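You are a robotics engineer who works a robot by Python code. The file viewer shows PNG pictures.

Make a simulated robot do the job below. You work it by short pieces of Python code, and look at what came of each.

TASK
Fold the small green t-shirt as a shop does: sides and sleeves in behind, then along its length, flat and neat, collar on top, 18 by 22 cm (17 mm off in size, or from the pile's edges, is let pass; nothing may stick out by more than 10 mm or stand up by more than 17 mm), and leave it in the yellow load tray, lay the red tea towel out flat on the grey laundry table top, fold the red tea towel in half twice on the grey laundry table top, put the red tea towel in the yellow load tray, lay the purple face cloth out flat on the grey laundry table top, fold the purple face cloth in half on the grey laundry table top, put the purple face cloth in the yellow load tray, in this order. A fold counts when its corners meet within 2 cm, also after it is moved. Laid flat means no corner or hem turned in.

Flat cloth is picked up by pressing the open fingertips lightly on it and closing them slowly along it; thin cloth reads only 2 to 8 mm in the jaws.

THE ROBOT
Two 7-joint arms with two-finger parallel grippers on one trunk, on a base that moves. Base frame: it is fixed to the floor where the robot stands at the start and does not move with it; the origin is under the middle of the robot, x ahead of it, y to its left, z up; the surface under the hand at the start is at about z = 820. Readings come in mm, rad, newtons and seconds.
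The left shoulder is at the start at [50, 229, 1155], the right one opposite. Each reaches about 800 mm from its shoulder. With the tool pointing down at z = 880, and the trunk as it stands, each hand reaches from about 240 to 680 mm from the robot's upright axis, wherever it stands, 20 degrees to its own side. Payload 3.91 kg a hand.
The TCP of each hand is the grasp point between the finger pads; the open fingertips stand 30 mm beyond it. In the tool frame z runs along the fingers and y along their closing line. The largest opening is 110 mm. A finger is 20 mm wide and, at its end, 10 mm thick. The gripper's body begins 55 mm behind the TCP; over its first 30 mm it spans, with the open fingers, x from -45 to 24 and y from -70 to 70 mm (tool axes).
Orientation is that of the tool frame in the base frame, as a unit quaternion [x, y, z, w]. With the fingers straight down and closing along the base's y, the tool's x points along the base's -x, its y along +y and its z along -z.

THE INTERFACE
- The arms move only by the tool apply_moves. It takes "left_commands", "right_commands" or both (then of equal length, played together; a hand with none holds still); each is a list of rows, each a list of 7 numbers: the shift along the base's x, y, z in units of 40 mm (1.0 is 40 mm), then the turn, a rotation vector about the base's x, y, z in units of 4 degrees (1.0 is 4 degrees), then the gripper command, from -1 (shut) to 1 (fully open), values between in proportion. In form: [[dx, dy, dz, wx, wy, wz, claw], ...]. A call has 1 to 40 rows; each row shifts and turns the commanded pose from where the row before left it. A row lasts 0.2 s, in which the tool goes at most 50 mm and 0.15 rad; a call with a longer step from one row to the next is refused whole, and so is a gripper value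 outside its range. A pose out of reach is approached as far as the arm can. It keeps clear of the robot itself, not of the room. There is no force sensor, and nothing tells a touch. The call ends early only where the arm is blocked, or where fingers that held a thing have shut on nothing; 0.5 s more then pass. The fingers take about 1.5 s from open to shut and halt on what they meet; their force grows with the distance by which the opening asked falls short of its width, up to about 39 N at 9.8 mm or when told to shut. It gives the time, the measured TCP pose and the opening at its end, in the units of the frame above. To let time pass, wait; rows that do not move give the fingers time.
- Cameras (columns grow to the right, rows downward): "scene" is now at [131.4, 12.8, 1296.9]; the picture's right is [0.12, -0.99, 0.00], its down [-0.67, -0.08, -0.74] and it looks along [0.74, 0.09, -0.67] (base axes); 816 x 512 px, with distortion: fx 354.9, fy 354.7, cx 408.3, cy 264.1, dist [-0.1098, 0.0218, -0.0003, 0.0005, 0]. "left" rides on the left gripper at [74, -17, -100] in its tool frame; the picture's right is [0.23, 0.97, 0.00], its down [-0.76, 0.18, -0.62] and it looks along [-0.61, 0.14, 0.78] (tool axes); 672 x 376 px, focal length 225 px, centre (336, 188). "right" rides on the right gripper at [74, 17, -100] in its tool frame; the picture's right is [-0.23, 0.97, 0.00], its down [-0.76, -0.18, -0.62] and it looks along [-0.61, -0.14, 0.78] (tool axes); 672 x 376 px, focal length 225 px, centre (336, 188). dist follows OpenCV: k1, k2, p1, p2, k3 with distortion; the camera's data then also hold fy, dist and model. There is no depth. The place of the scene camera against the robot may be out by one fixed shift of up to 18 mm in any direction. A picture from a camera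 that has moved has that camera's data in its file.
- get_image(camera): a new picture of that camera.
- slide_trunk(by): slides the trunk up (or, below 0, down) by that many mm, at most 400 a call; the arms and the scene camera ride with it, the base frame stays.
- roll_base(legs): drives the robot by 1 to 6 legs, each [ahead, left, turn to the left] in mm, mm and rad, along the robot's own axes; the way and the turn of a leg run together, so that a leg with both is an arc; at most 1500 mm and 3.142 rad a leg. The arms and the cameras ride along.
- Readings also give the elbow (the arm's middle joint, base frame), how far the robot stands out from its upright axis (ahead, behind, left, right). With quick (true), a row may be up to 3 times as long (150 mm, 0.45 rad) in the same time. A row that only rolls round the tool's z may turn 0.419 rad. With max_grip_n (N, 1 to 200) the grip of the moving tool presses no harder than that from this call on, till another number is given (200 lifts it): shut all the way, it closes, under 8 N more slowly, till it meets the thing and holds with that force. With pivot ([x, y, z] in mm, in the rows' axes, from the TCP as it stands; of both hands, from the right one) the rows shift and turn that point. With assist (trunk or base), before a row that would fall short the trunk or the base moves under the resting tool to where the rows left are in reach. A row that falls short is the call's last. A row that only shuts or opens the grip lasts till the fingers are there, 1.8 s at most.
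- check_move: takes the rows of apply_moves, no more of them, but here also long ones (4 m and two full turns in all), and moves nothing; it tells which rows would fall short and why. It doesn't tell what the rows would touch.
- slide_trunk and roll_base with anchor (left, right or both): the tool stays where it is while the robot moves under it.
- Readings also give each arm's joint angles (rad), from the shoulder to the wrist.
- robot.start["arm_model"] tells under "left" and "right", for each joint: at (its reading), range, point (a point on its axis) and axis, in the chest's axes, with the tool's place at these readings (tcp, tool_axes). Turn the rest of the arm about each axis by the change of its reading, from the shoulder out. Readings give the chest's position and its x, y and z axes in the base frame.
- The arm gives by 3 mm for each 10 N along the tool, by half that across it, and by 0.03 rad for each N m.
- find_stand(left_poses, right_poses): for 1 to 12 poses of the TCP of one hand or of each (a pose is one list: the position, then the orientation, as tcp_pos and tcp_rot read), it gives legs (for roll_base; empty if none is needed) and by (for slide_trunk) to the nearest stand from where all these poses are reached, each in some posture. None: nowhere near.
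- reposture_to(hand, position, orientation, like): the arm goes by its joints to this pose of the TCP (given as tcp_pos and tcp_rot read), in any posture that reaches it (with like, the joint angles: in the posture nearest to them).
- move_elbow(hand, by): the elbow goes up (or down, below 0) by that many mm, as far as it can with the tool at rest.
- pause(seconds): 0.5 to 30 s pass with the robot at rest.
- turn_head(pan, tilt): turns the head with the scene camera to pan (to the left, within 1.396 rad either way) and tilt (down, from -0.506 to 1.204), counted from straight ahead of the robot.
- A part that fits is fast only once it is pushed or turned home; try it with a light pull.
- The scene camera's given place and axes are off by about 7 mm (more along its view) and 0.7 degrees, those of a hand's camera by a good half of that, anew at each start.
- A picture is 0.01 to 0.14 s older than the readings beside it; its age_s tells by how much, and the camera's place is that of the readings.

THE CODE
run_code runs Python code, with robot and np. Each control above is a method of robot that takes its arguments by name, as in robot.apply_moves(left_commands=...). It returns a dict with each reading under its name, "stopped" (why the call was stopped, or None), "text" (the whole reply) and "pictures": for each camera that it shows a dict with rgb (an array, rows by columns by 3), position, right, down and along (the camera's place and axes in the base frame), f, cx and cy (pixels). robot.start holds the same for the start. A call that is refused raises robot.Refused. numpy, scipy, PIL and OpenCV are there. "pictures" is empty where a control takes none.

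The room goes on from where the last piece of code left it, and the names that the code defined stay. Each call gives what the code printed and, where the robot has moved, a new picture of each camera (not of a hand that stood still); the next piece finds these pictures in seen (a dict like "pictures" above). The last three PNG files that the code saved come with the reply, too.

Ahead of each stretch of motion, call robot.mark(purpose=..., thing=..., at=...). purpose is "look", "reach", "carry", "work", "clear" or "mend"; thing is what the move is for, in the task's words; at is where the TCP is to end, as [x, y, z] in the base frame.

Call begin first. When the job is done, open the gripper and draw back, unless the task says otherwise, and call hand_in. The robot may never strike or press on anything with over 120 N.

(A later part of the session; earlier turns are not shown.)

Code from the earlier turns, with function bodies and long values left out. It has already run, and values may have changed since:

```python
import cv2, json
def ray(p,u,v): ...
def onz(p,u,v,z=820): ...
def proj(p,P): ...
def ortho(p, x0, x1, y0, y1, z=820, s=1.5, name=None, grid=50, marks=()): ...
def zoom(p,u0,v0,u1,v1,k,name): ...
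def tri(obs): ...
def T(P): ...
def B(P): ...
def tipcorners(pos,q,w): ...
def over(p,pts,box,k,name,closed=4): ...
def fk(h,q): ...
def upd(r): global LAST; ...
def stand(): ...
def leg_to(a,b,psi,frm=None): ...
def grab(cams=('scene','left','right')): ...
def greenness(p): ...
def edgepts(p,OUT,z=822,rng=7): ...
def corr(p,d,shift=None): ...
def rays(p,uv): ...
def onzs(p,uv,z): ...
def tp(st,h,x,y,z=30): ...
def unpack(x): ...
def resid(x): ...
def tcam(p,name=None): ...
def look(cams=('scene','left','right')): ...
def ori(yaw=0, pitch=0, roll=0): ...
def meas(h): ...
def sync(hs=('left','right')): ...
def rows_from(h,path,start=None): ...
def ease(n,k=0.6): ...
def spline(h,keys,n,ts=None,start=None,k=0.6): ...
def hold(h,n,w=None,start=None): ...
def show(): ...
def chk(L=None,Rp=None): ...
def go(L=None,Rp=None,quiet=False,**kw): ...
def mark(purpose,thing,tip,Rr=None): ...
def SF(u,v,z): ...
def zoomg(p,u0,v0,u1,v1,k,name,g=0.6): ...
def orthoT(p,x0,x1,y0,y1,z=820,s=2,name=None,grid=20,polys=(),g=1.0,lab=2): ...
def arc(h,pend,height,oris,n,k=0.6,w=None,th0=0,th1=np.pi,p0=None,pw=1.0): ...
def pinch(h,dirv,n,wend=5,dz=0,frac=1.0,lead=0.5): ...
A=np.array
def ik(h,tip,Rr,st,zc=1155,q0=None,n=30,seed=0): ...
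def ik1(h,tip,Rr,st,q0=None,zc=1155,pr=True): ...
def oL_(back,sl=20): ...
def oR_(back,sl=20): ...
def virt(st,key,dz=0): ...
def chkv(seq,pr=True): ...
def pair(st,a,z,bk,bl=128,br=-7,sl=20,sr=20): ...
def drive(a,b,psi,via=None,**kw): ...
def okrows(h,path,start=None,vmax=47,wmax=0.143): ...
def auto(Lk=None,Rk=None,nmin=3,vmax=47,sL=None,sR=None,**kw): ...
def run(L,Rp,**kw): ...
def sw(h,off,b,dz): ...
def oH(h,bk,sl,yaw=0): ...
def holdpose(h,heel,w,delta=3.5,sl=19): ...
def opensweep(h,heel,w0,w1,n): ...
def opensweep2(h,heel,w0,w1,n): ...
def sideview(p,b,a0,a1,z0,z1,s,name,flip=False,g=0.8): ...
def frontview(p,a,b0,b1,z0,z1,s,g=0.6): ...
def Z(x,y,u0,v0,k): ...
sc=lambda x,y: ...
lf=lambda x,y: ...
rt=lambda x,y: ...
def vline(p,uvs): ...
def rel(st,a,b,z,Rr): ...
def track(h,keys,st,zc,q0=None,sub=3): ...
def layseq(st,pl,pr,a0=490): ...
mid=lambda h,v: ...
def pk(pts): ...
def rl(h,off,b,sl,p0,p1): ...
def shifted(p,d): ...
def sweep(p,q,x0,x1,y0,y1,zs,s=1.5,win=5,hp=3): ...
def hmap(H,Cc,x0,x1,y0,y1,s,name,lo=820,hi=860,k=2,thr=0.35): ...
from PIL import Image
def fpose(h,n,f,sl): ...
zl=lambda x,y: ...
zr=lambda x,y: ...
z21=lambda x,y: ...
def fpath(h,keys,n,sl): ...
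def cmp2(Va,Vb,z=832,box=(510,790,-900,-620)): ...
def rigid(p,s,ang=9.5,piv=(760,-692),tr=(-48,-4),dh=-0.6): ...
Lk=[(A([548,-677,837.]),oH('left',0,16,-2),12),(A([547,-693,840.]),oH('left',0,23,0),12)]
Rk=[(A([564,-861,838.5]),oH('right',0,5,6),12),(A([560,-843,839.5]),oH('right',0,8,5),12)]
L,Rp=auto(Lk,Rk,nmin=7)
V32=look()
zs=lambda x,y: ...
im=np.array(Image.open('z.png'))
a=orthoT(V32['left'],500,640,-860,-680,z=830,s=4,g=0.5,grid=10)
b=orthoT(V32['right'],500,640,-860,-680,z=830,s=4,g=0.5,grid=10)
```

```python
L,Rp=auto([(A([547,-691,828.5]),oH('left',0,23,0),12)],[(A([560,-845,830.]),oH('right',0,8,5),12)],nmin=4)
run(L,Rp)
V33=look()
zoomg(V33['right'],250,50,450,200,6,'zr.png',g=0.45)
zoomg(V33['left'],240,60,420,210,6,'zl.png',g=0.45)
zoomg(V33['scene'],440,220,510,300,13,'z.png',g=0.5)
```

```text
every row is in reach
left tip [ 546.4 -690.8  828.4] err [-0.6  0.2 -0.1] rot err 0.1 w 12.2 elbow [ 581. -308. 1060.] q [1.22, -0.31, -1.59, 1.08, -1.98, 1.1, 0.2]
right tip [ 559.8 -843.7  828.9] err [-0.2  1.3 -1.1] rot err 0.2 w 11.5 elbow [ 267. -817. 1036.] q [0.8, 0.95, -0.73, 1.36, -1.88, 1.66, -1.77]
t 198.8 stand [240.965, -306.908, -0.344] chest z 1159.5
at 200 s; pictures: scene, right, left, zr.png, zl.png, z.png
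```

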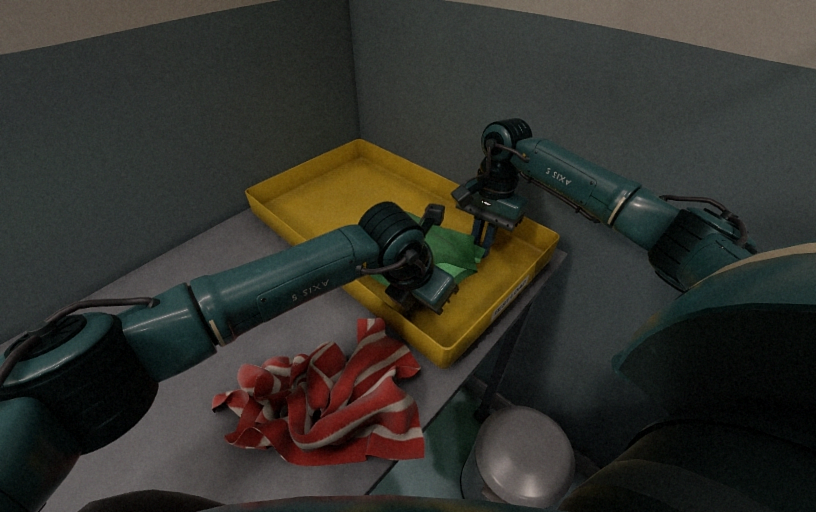

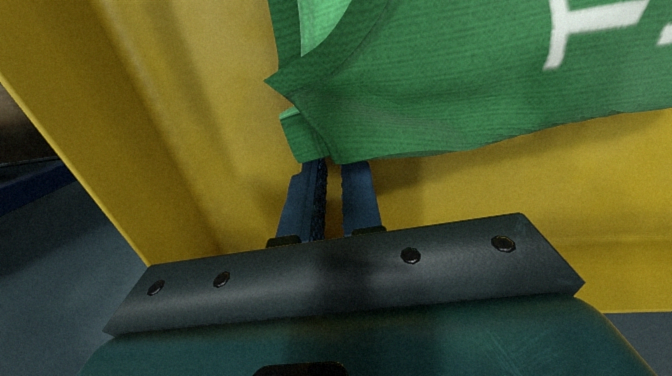

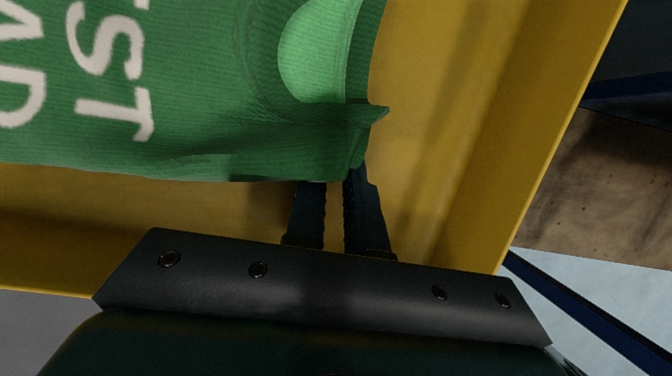

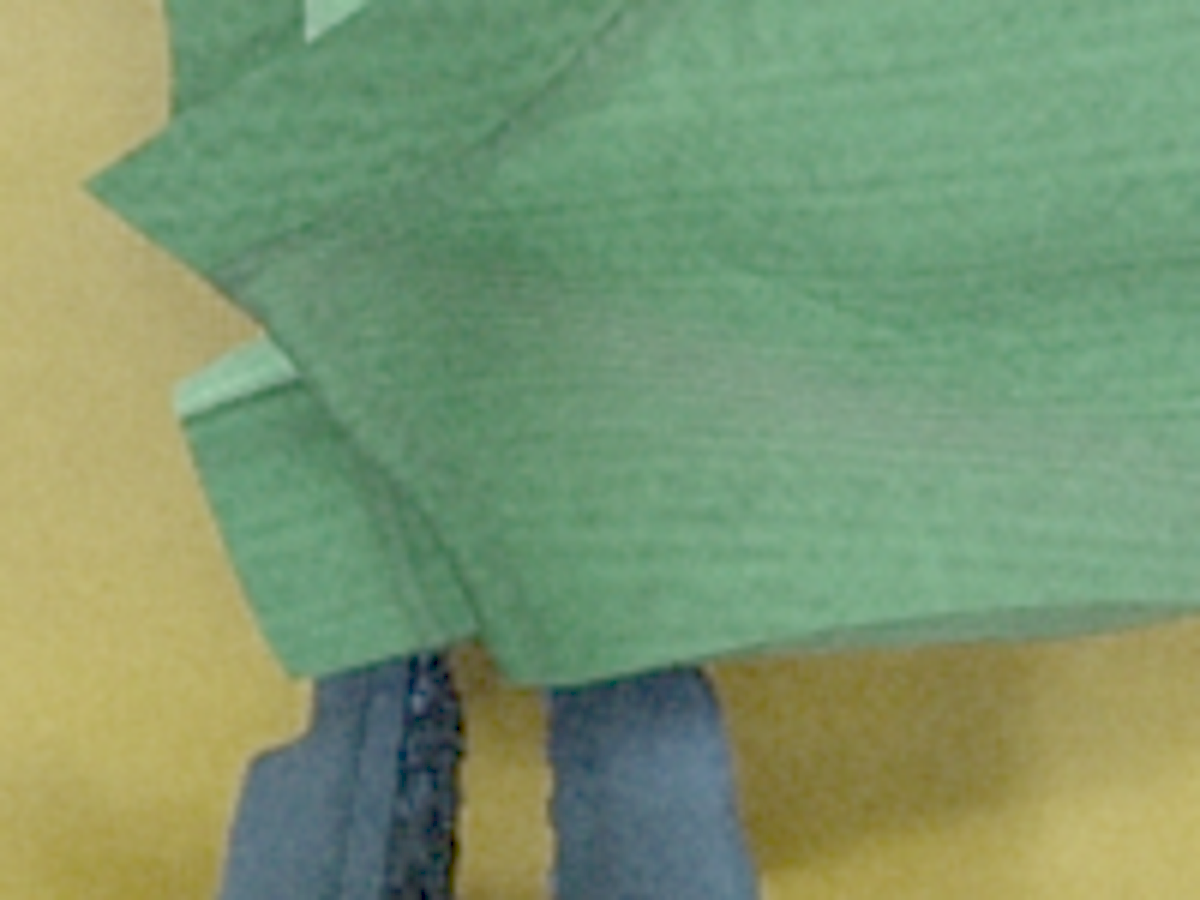

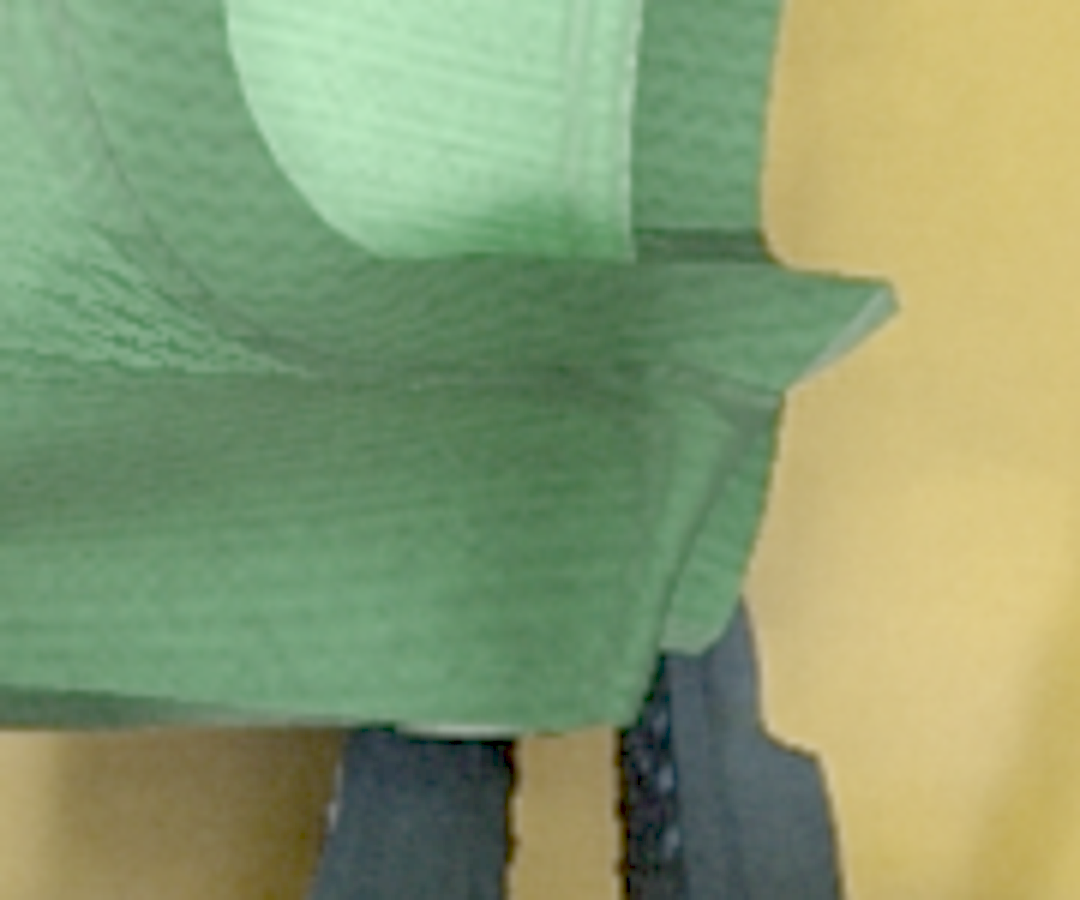

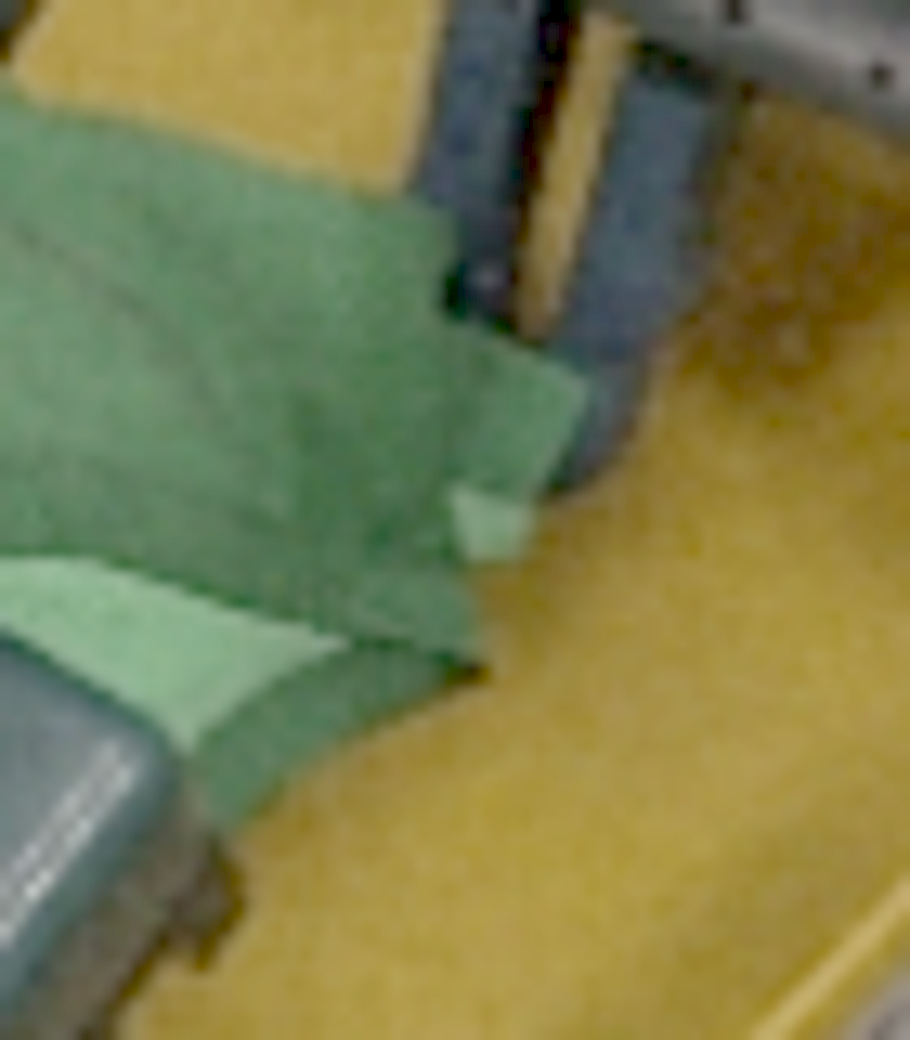

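```python
Lk=[(A([547,-686,845.]),oH('left',0,23,0),12),(A([556,-668,885.]),oH('left',0,26,0),12)]
Rk=[(A([560,-850,846.]),oH('right',0,8,5),12),(A([570,-866,885.]),oH('right',0,12,5),12)]
L,Rp=auto(Lk,Rk,nmin=6)
run(L,Rp)
V34=look()
Image.fromarray(np.hstack([orthoT(V34[c],470,790,-940,-600,z=832,s=1.9,g=0.7) for c in('left','right','scene')])).save('o.png')
zoomg(V34['scene'],380,200,510,330,8,'z.png',g=0.5)
```

```text
every row is in reach
left tip [ 556.3 -667.7  884.7] err [ 0.3  0.3 -0.3] rot err 0.3 w 12.2 elbow [ 613. -277. 1082.] q [1.31, -0.18, -1.52, 1.31, -1.97, 1.16, 0.28]
right tip [ 569.5 -865.   884.6] err [-0.5  1.  -0.4] rot err 0.3 w 11.5 elbow [ 291. -819. 1054.] q [0.94, 0.91, -0.69, 1.22, -1.85, 1.82, -1.86]
t 206.8 stand [240.965, -306.908, -0.344] chest z 1159.6
at 207 s; pictures: scene, right, left, o.png, z.png
```

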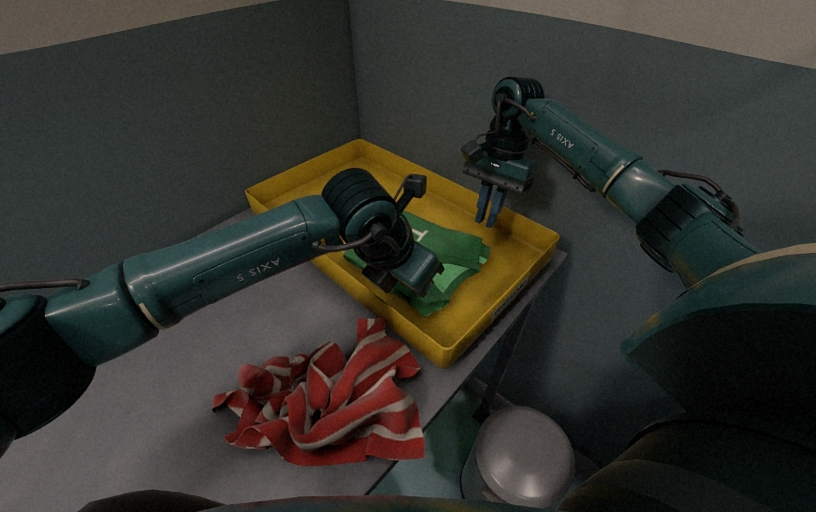

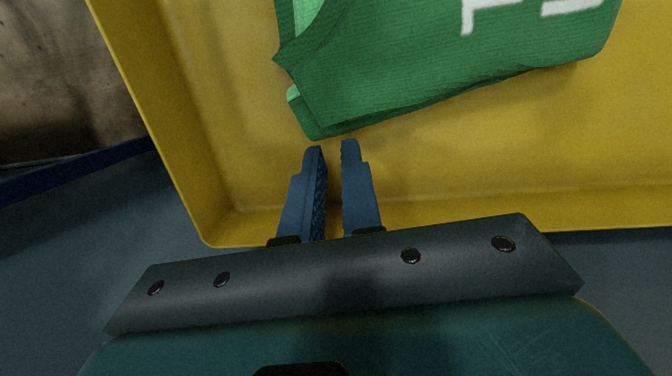

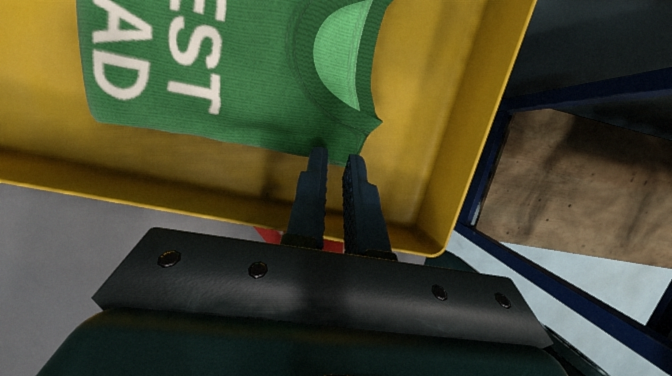

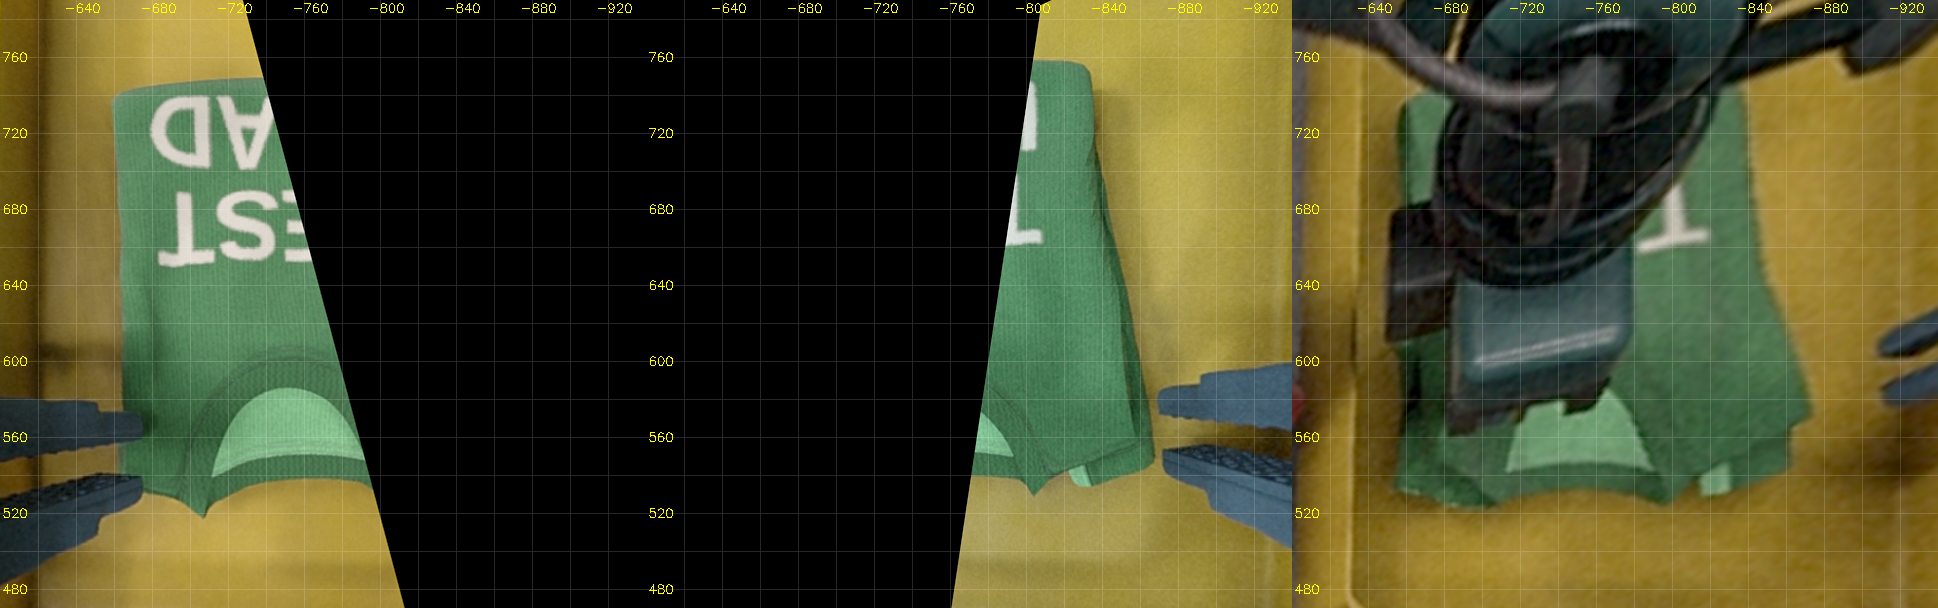

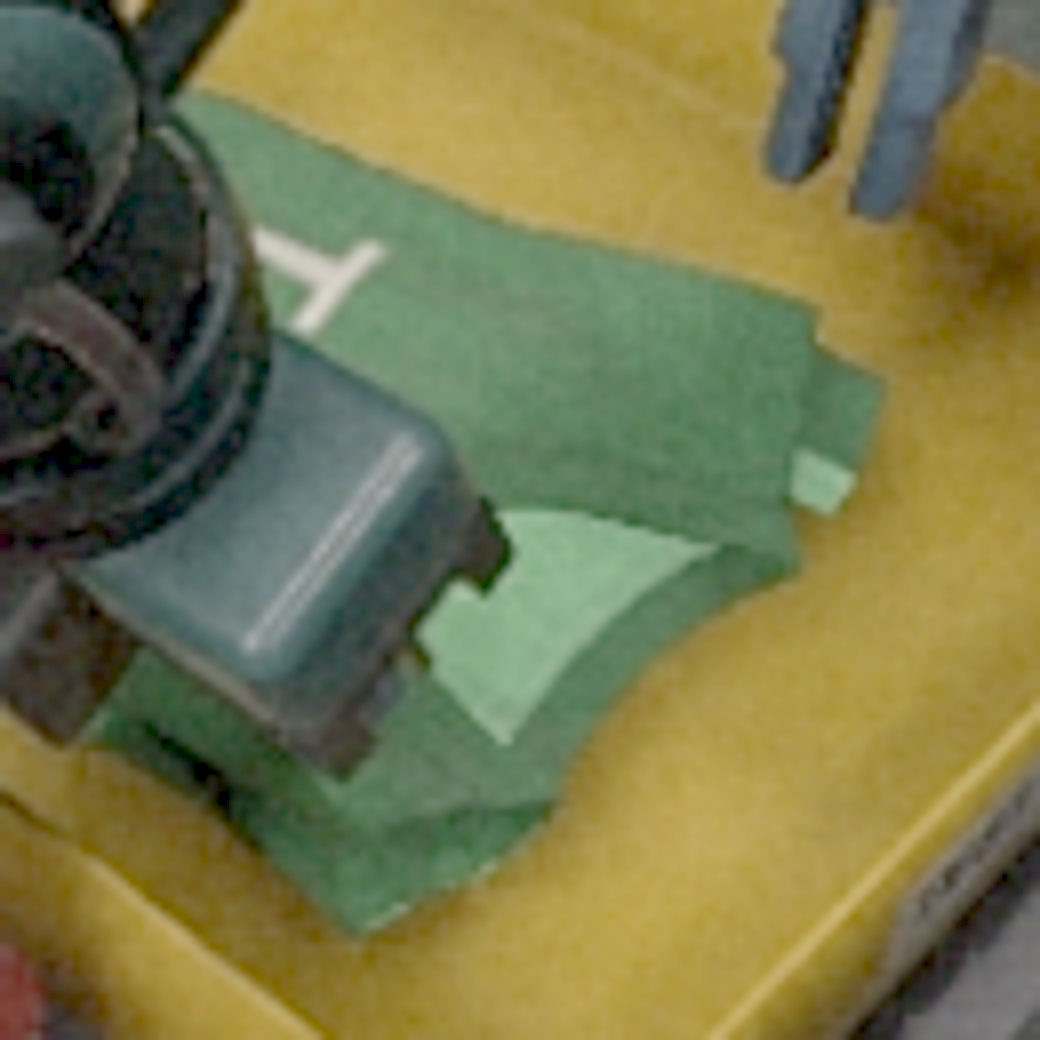

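```python
zs=lambda x,y:(V34['scene'],*Z(x,y,380,200,8))
for z in(824,828,832): print(z,[onz(*zs(*p),z).round() for p in[(360,935),(410,910),(490,875),(550,815),(835,512),(885,380)]])
print('neckL',tri([(V34['left'],383,122),zs(552,800)]))
print('hemR',tri([(V34['right'],311,141),zs(885,380)]))
print('shR',tri([(V34['right'],320,125),zs(818,308)]))
print('flapR',tri([(V34['right'],287,98),zs(850,490)]))
zoomg(V34['left'],290,70,410,190,9,'zl.png',g=0.45)
zoomg(V34['right'],250,30,400,160,8,'zr.png',g=0.45)
zoomg(V34['scene'],405,280,475,330,16,'z.png',g=0.45)
```

```text
824 [array([ 536., -660.,  824.]), array([ 533., -671.,  824.]), array([ 526., -689.,  824.]), array([ 527., -710.,  824.]), array([ 533., -825.,  824.]), array([ 549., -871.,  824.])]
828 [array([ 535., -657.,  828.]), array([ 531., -669.,  828.]), array([ 525., -686.,  828.]), array([ 525., -707.,  828.]), array([ 531., -821.,  828.]), array([ 547., -867.,  828.])]
832 [array([ 533., -655.,  832.]), array([ 529., -666.,  832.]), array([ 523., -684.,  832.]), array([ 524., -704.,  832.]), array([ 529., -817.,  832.]), array([ 545., -863.,  832.])]
neckL (array([ 520.8, -703.8,  840.7]), [array([-2.4,  1.8]), array([ 1.4, -0.4])])
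hemR (array([ 546.7, -868.2,  827.3]), [array([ 0.6, -0.7]), array([ 0.4, -0.1])])
shR (array([ 560.1, -851.2,  853.3]), [array([ 0.1, -0.2]), array([ 0.1, -0. ])])
flapR (array([ 533.1, -831.7,  825.6]), [array([ 0.2, -0.2]), array([ 0.1, -0. ])])
at 207 s; pictures: zl.png, zr.png, z.png
```

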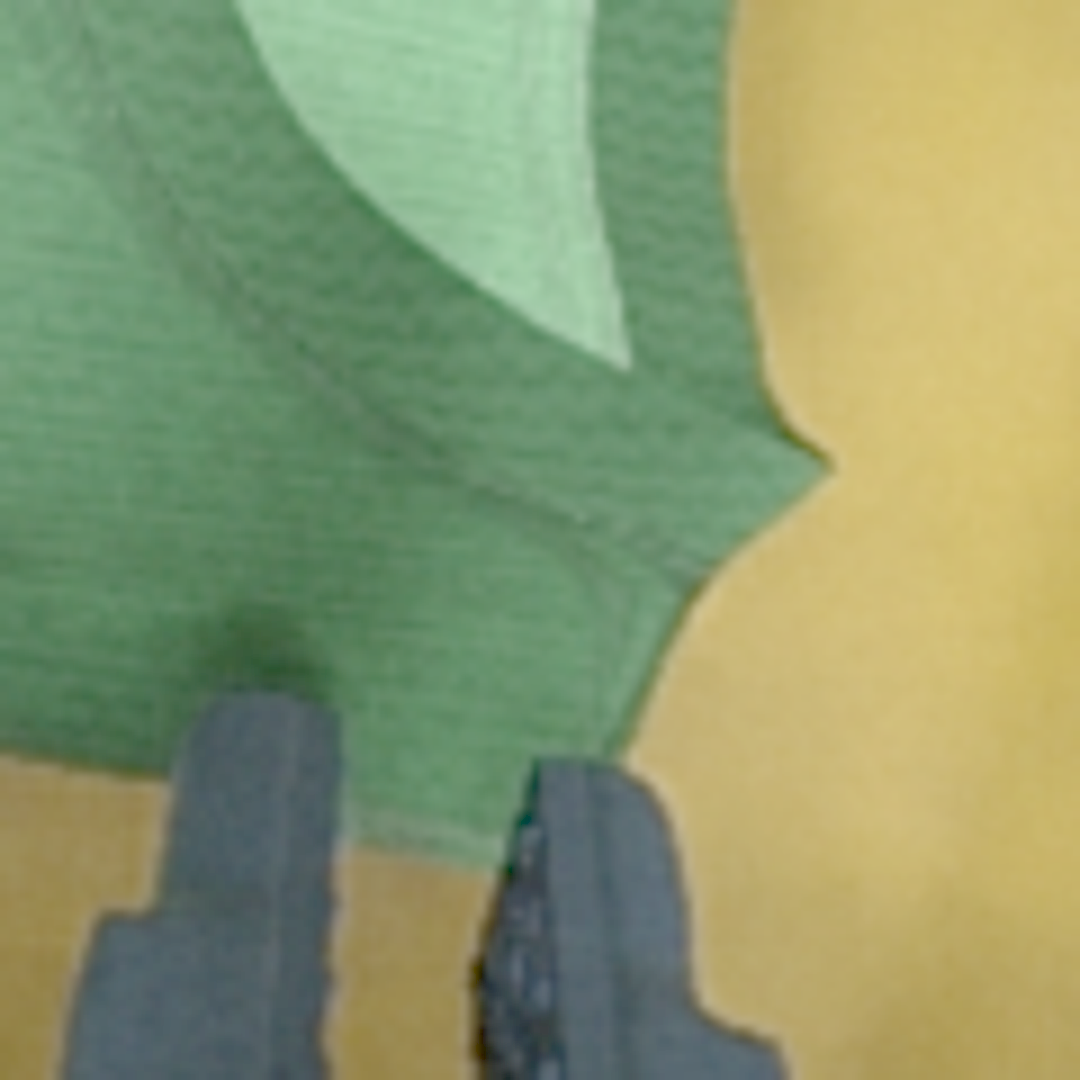

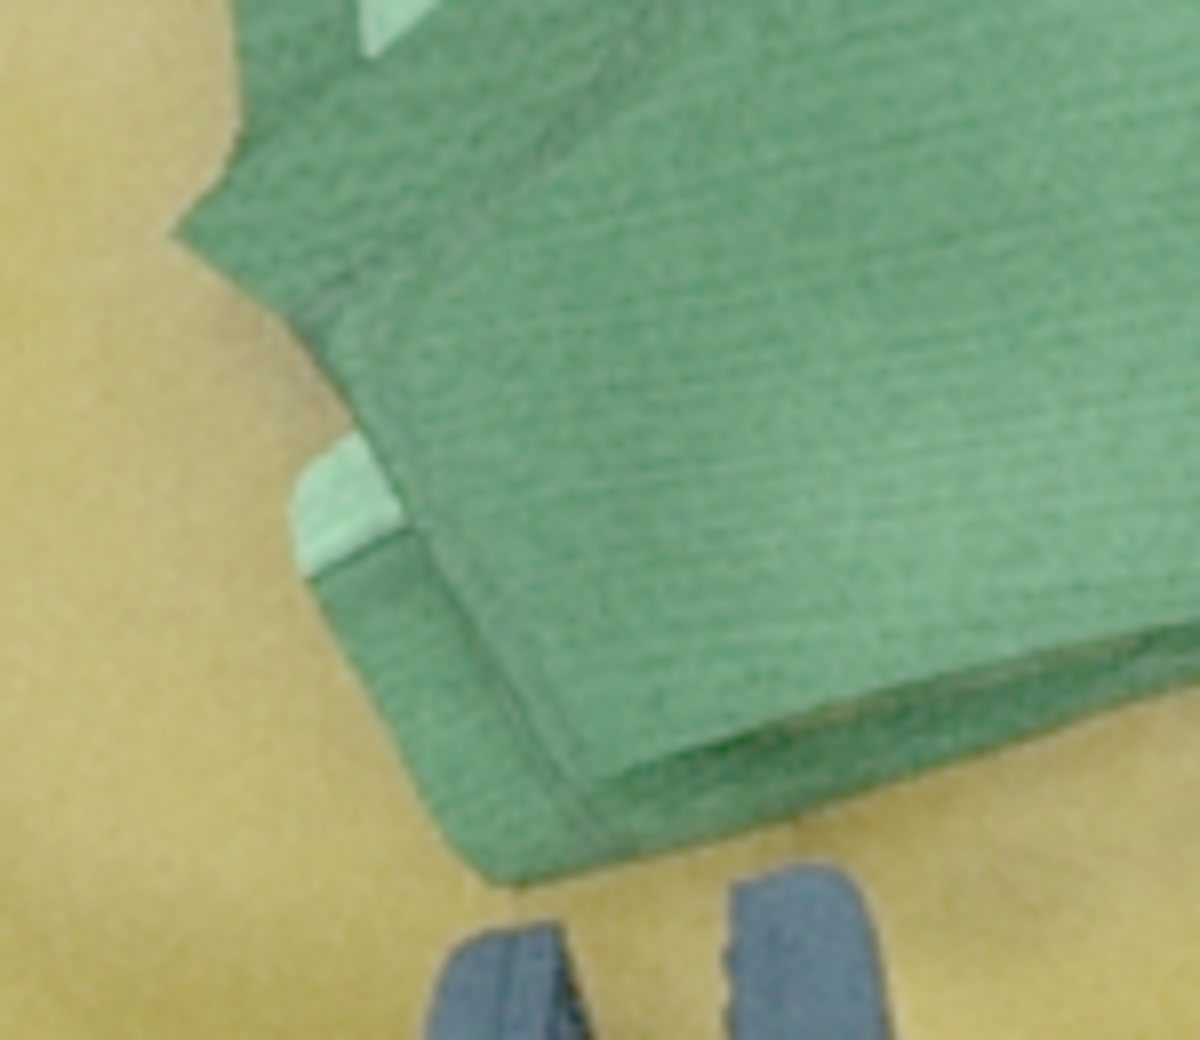

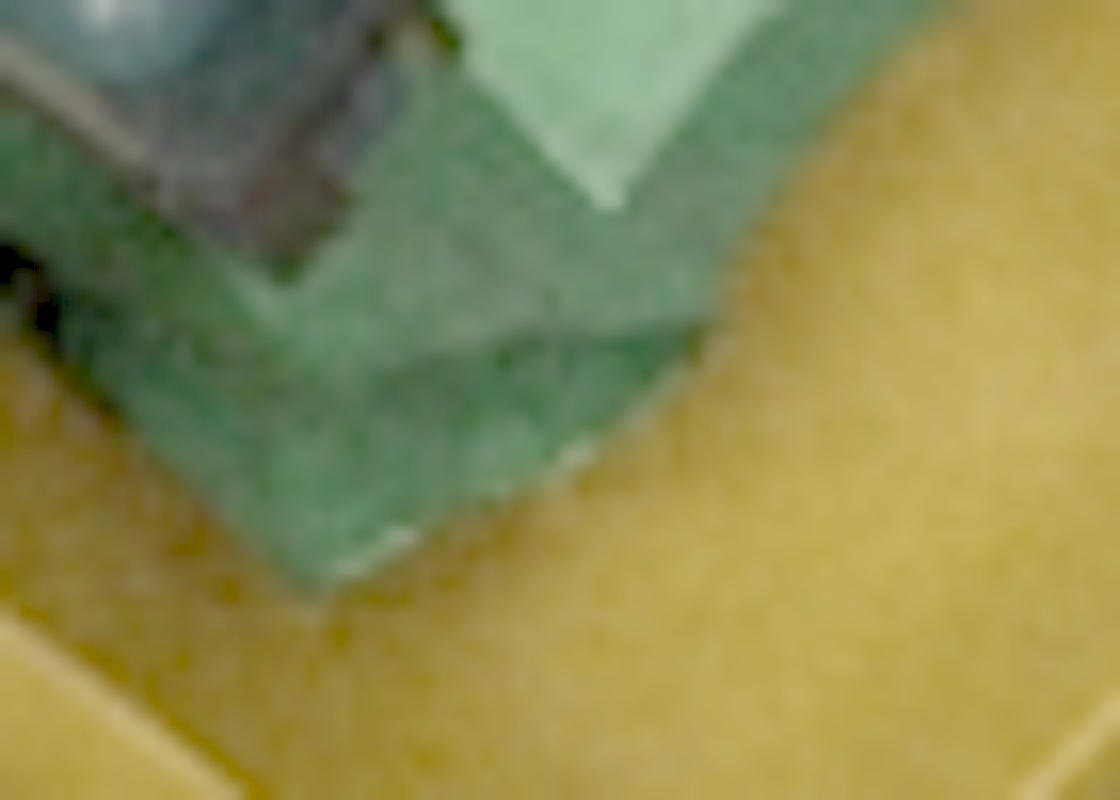

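```python
FL={'left':822.5,'right':825.7}
def one(h,a,b,hh,sl): return fpose(h,(a-22,b,hh+2.5),(a,b,hh),sl)
Lk=[one('left',520,-690,40,27),one('left',519,-695,12,28),one('left',529,-697,9,28)]
Rk=[one('right',545,-840,40,17),one('right',537,-826,22,20),one('right',537,-824,12,20)]
L,Rp=auto(Lk,Rk,nmin=7)
L2_,R2_=auto([one('left',529,-697,1.5,28),one('left',531,-729,1.5,33)],[one('right',537,-824,1.5,20),one('right',536,-792,1.5,24)],nmin=6,sL=L[-1],sR=Rp[-1])
r=chk(L+L2_,Rp+R2_)
mark('mend','small green t-shirt',Lk[-1][0],Lk[-1][1])
if 'every row' in r['text']: go(L,Rp)
V35=look()
zoomg(V35['left'],250,70,410,190,7,'zl.png',g=0.45)
zoomg(V35['right'],260,70,420,190,7,'zr.png',g=0.45)
zoomg(V35['scene'],400,220,510,330,9,'z.png',g=0.45)
```

```text
every row is in reach
left tip [ 517.3 -696.1  836.8] err [-0.7  0.9 -0.6] rot err 0.1 w 12.2 elbow [ 585. -296. 1049.] q [1.18, -0.27, -1.56, 1.16, -1.97, 1.03, 0.24]
right tip [ 525.6 -822.6  841.1] err [-0.4  1.4 -1.3] rot err 0.2 w 11.5 elbow [ 258. -821. 1042.] q [0.79, 0.98, -0.73, 1.31, -1.67, 1.78, -1.71]
t 209.3 stand [240.965, -306.908, -0.344] chest z 1159.9
at 211 s; pictures: scene, right, left, zl.png, zr.png, z.png
```

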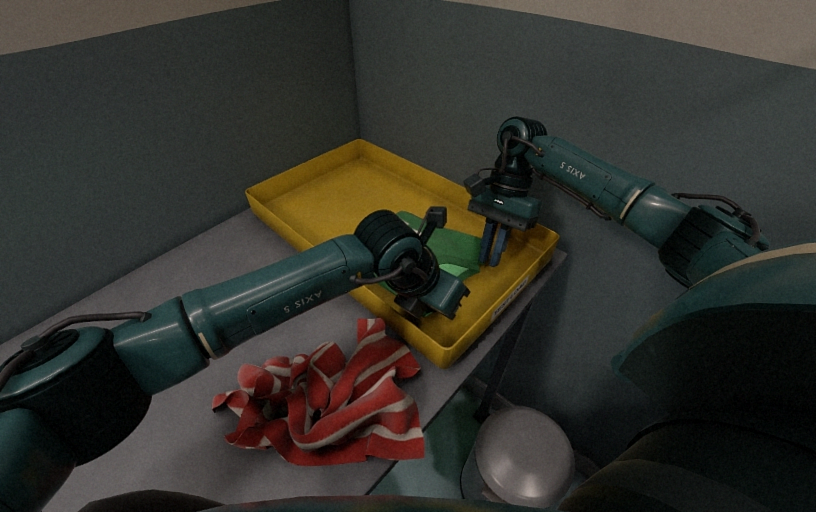

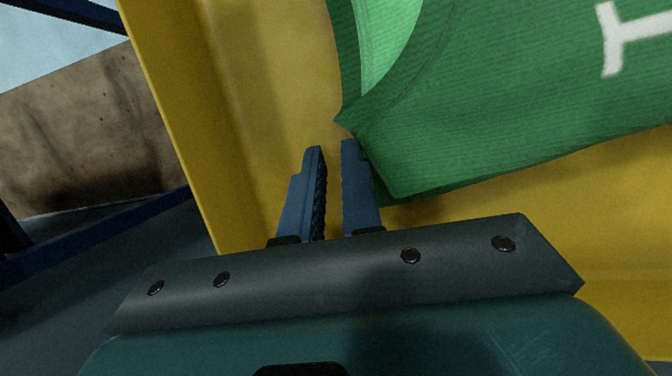

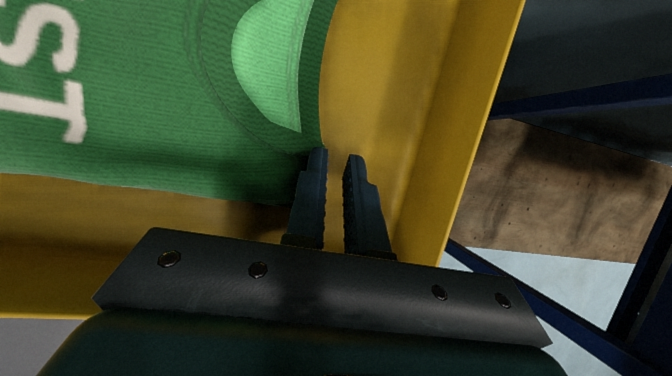

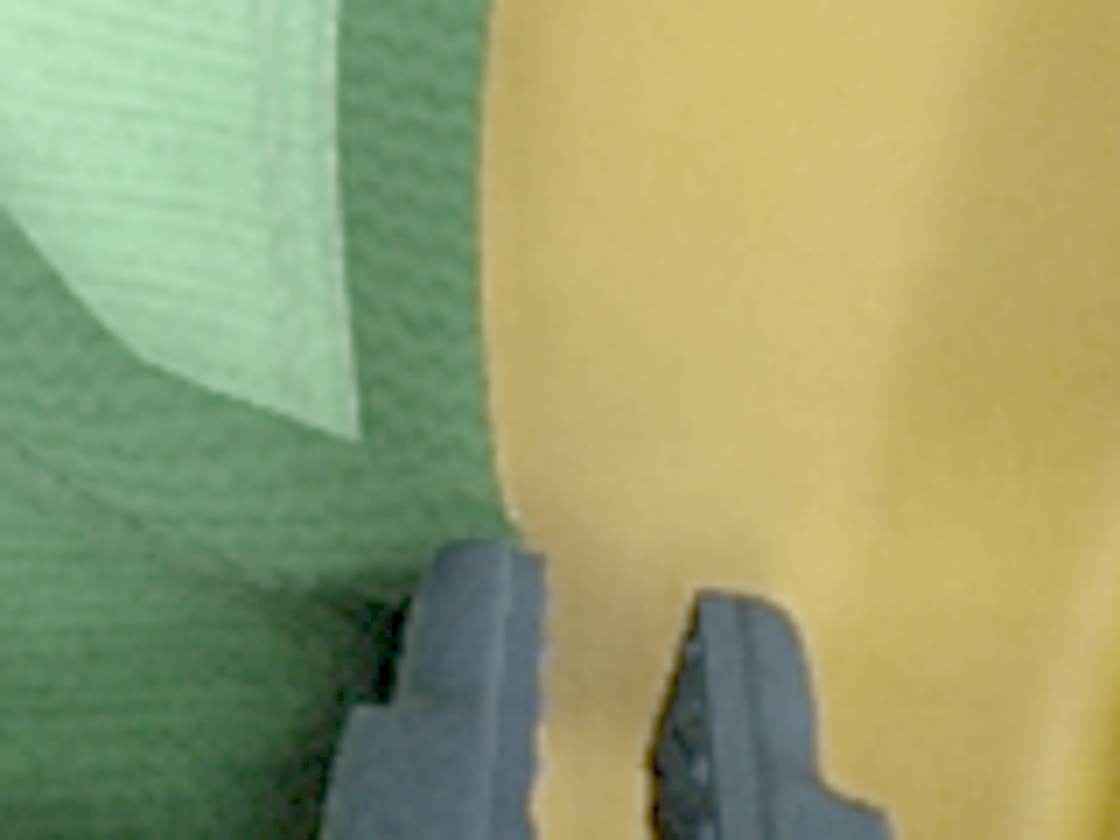

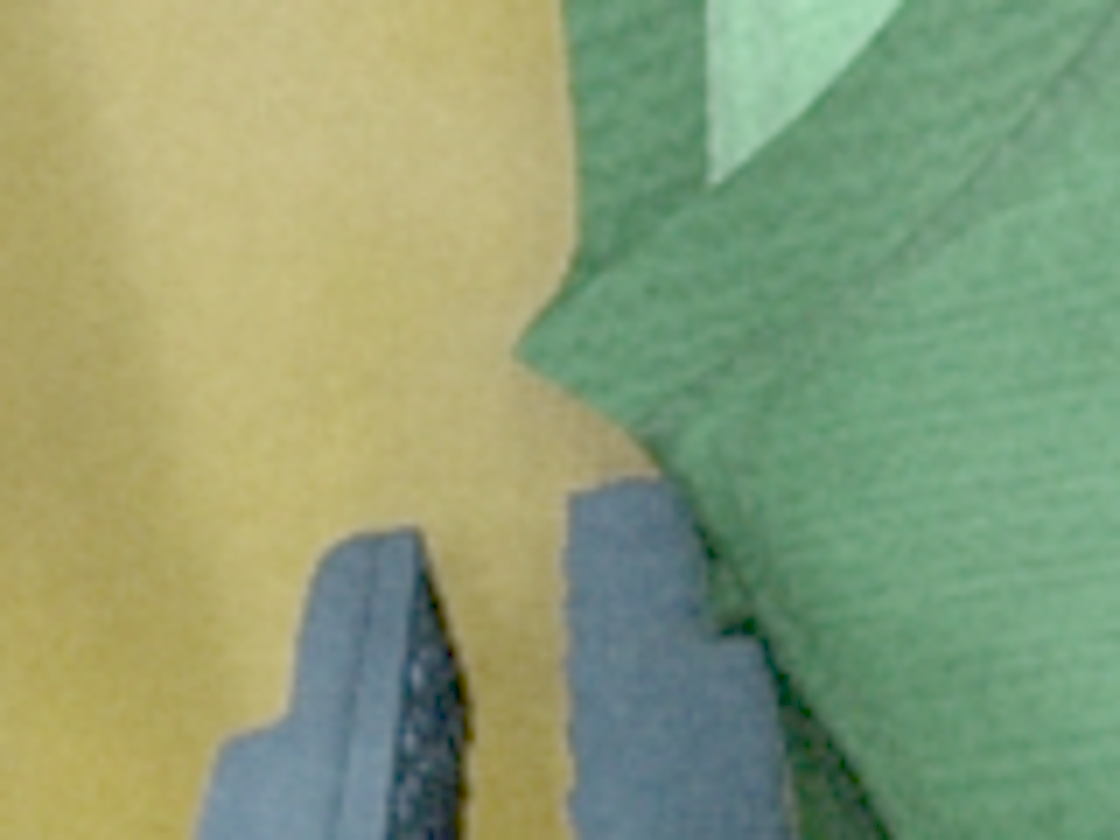

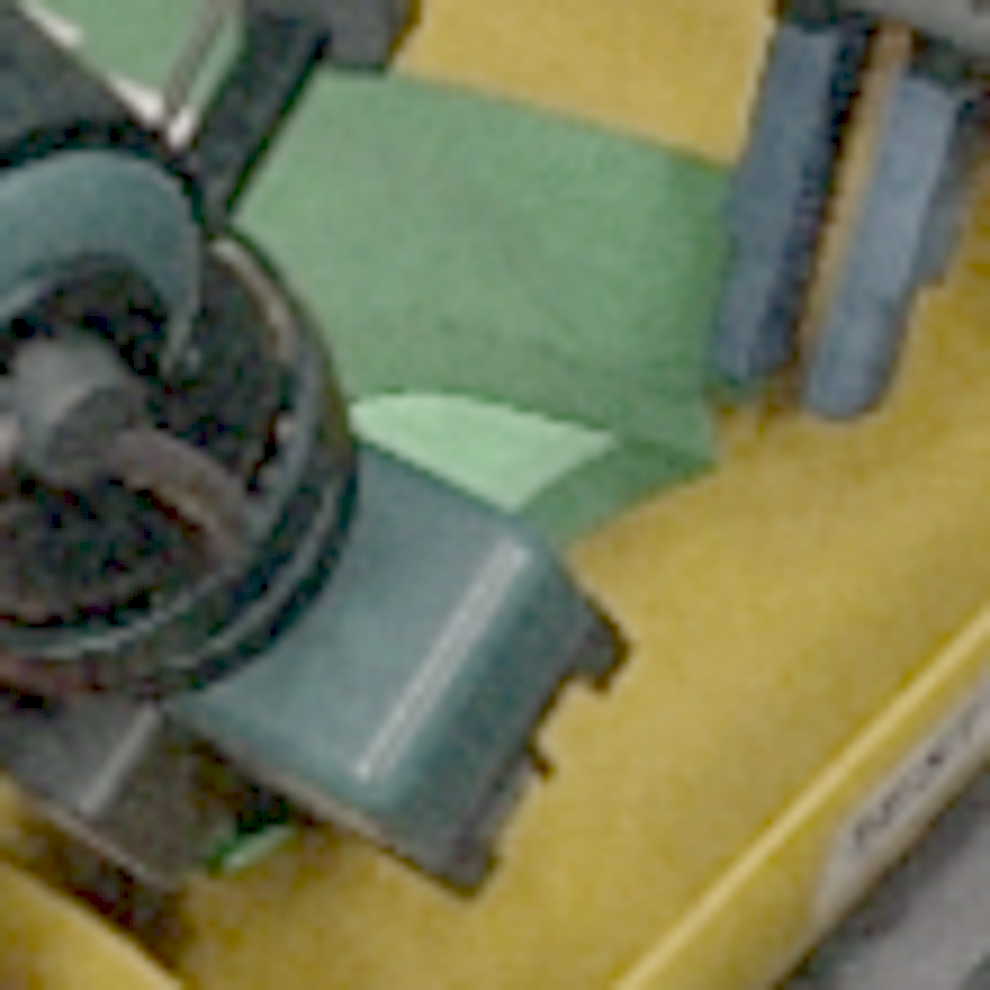

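```python
L=[one('left',529,-697,5,28),one('left',529,-697,2.5,28)];Rp=[one('right',537,-824,6,20),one('right',537,-824,2.7,20)]
L2_,R2_=auto([one('left',529,-713,2.5,31)],[one('right',536,-805,2.7,22)],nmin=4,sL=L[-1],sR=Rp[-1])
run(L+L2_,Rp+R2_)
V36=look()
Image.fromarray(np.hstack([orthoT(V36[c],470,790,-940,-600,z=830,s=1.9,g=0.7) for c in('left','right','scene')])).save('o.png')
zoomg(V36['scene'],400,220,510,330,9,'z.png',g=0.45)
```

```text
every row is in reach
left tip [ 517.6 -712.7  831.3] err [-0.4  0.3 -0.1] rot err 0.1 w 12.2 elbow [ 577. -302. 1044.] q [1.16, -0.3, -1.56, 1.1, -1.99, 0.96, 0.22]
right tip [ 524.5 -803.5  832.9] err [-0.5  1.5 -0.5] rot err 0.4 w 11.3 elbow [ 253. -820. 1036.] q [0.75, 0.98, -0.72, 1.36, -1.64, 1.75, -1.67]
t 216.3 stand [240.965, -306.908, -0.342] chest z 1159.9
at 216 s; pictures: scene, right, left, o.png, z.png
```

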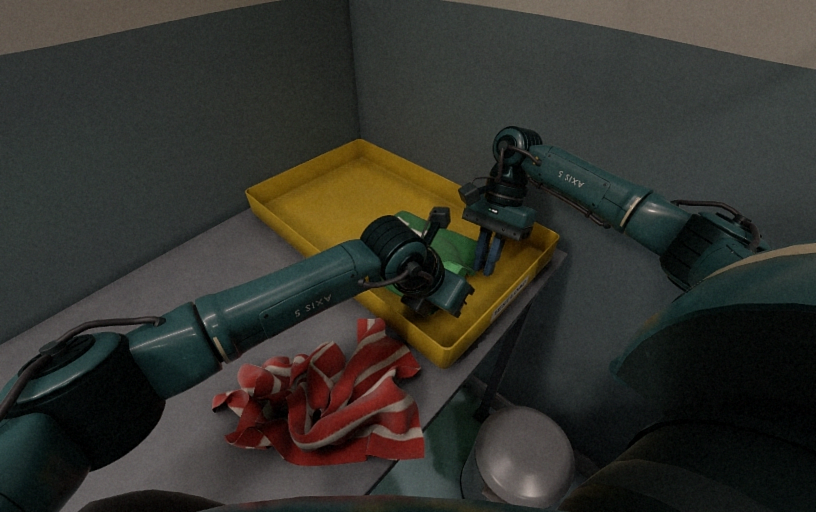

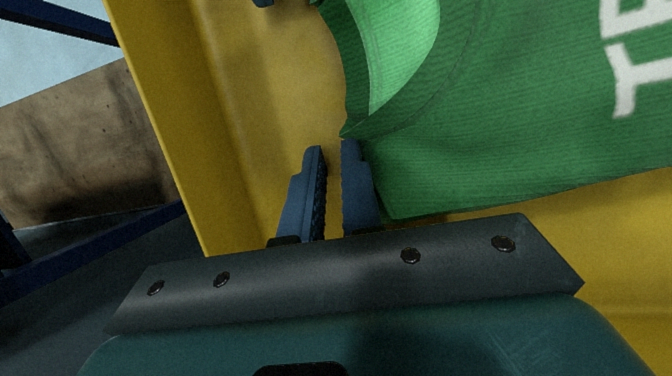

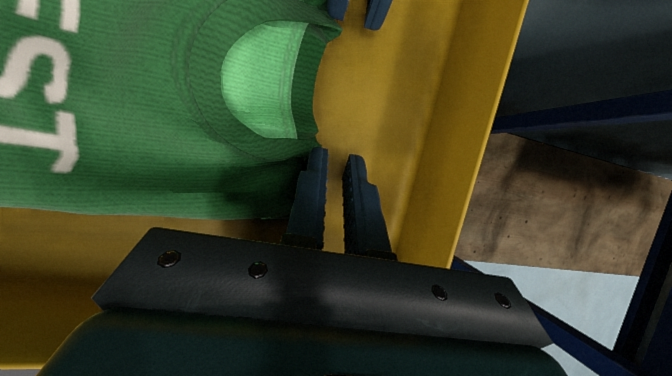

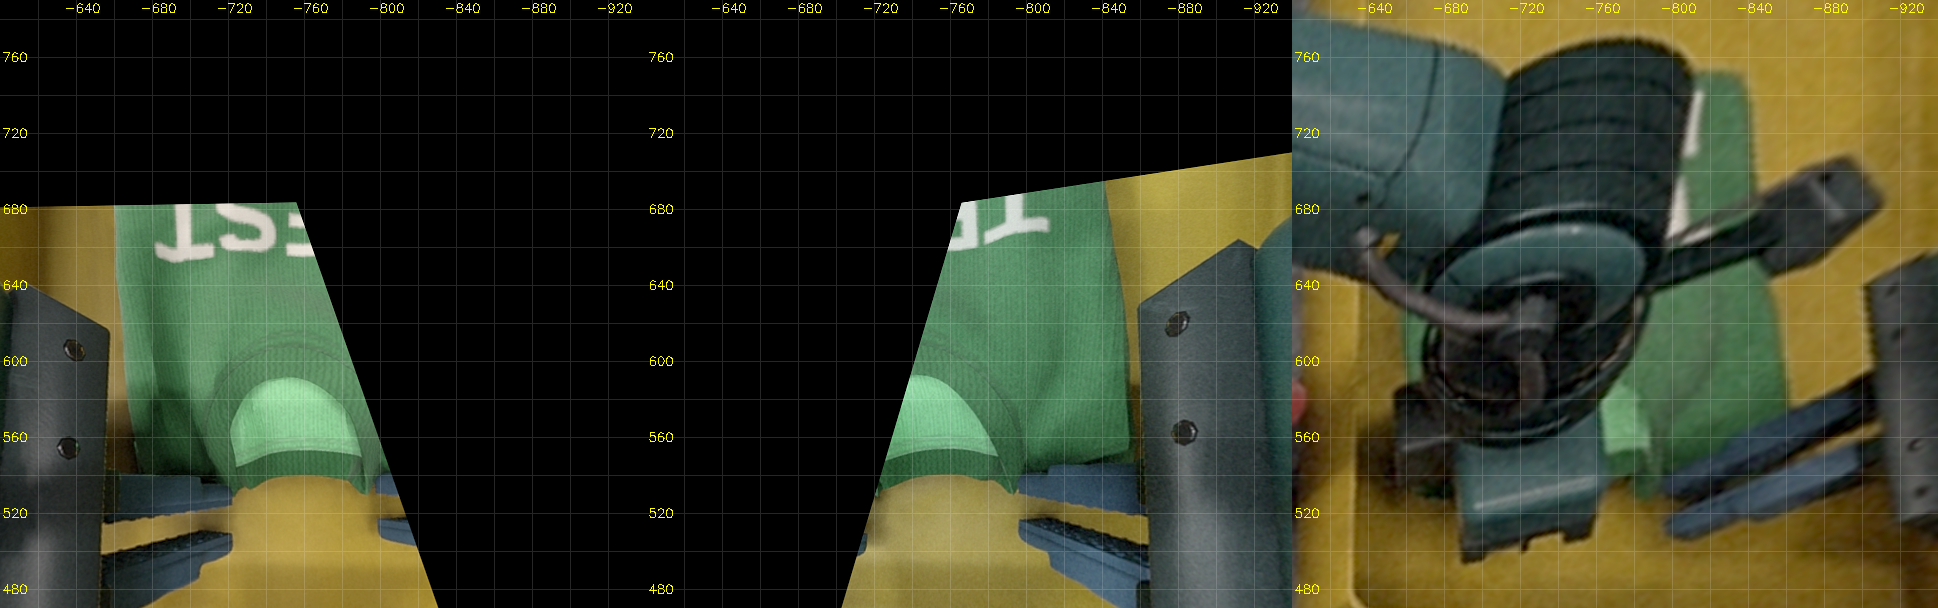

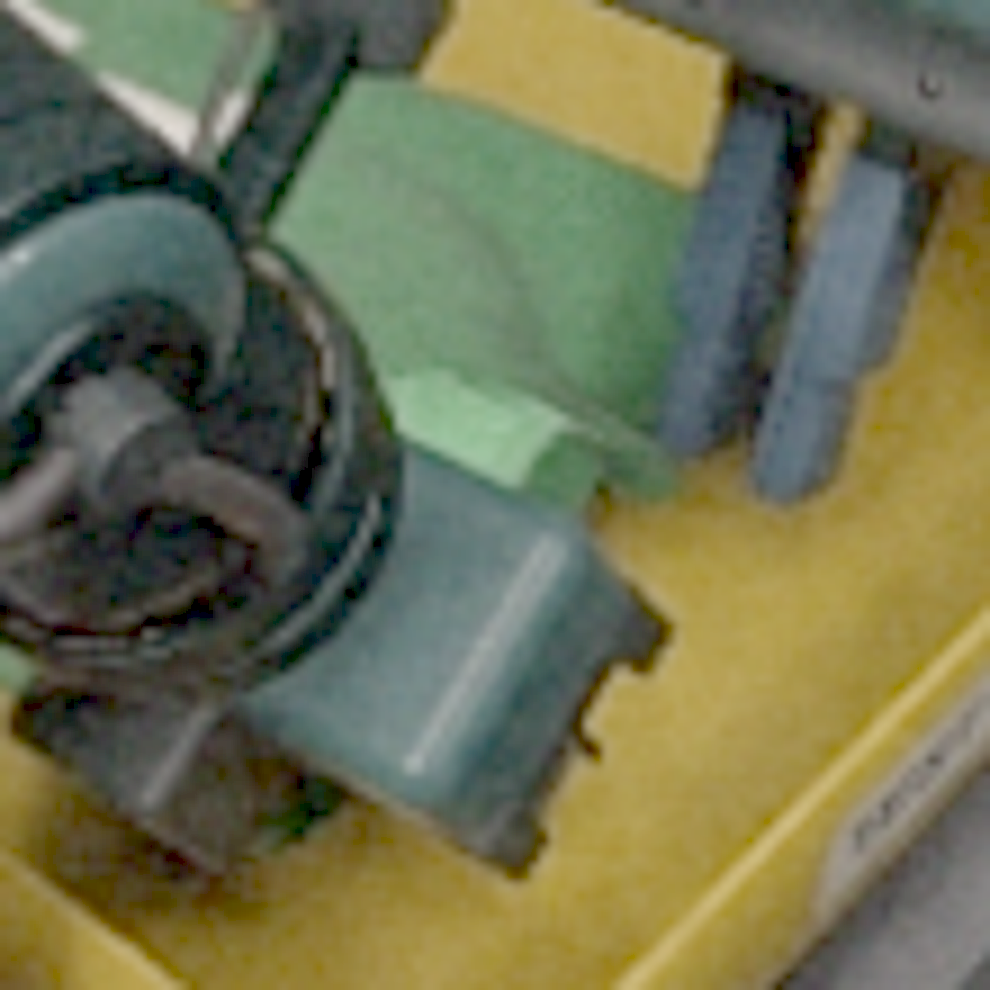

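```python
zoomg(V36['left'],200,0,400,240,5,'zl.png',g=0.45)
zoomg(V36['right'],290,0,490,240,5,'zr.png',g=0.45)
zoomg(V36['scene'],410,250,500,330,12,'z.png',g=0.4)
for k in V36: print(k,V36[k]['position'].round())
```

```text
scene [ 328. -391. 1291.]
left [ 551. -716.  974.]
right [ 558. -785.  971.]
at 216 s; pictures: zl.png, zr.png, z.png
```

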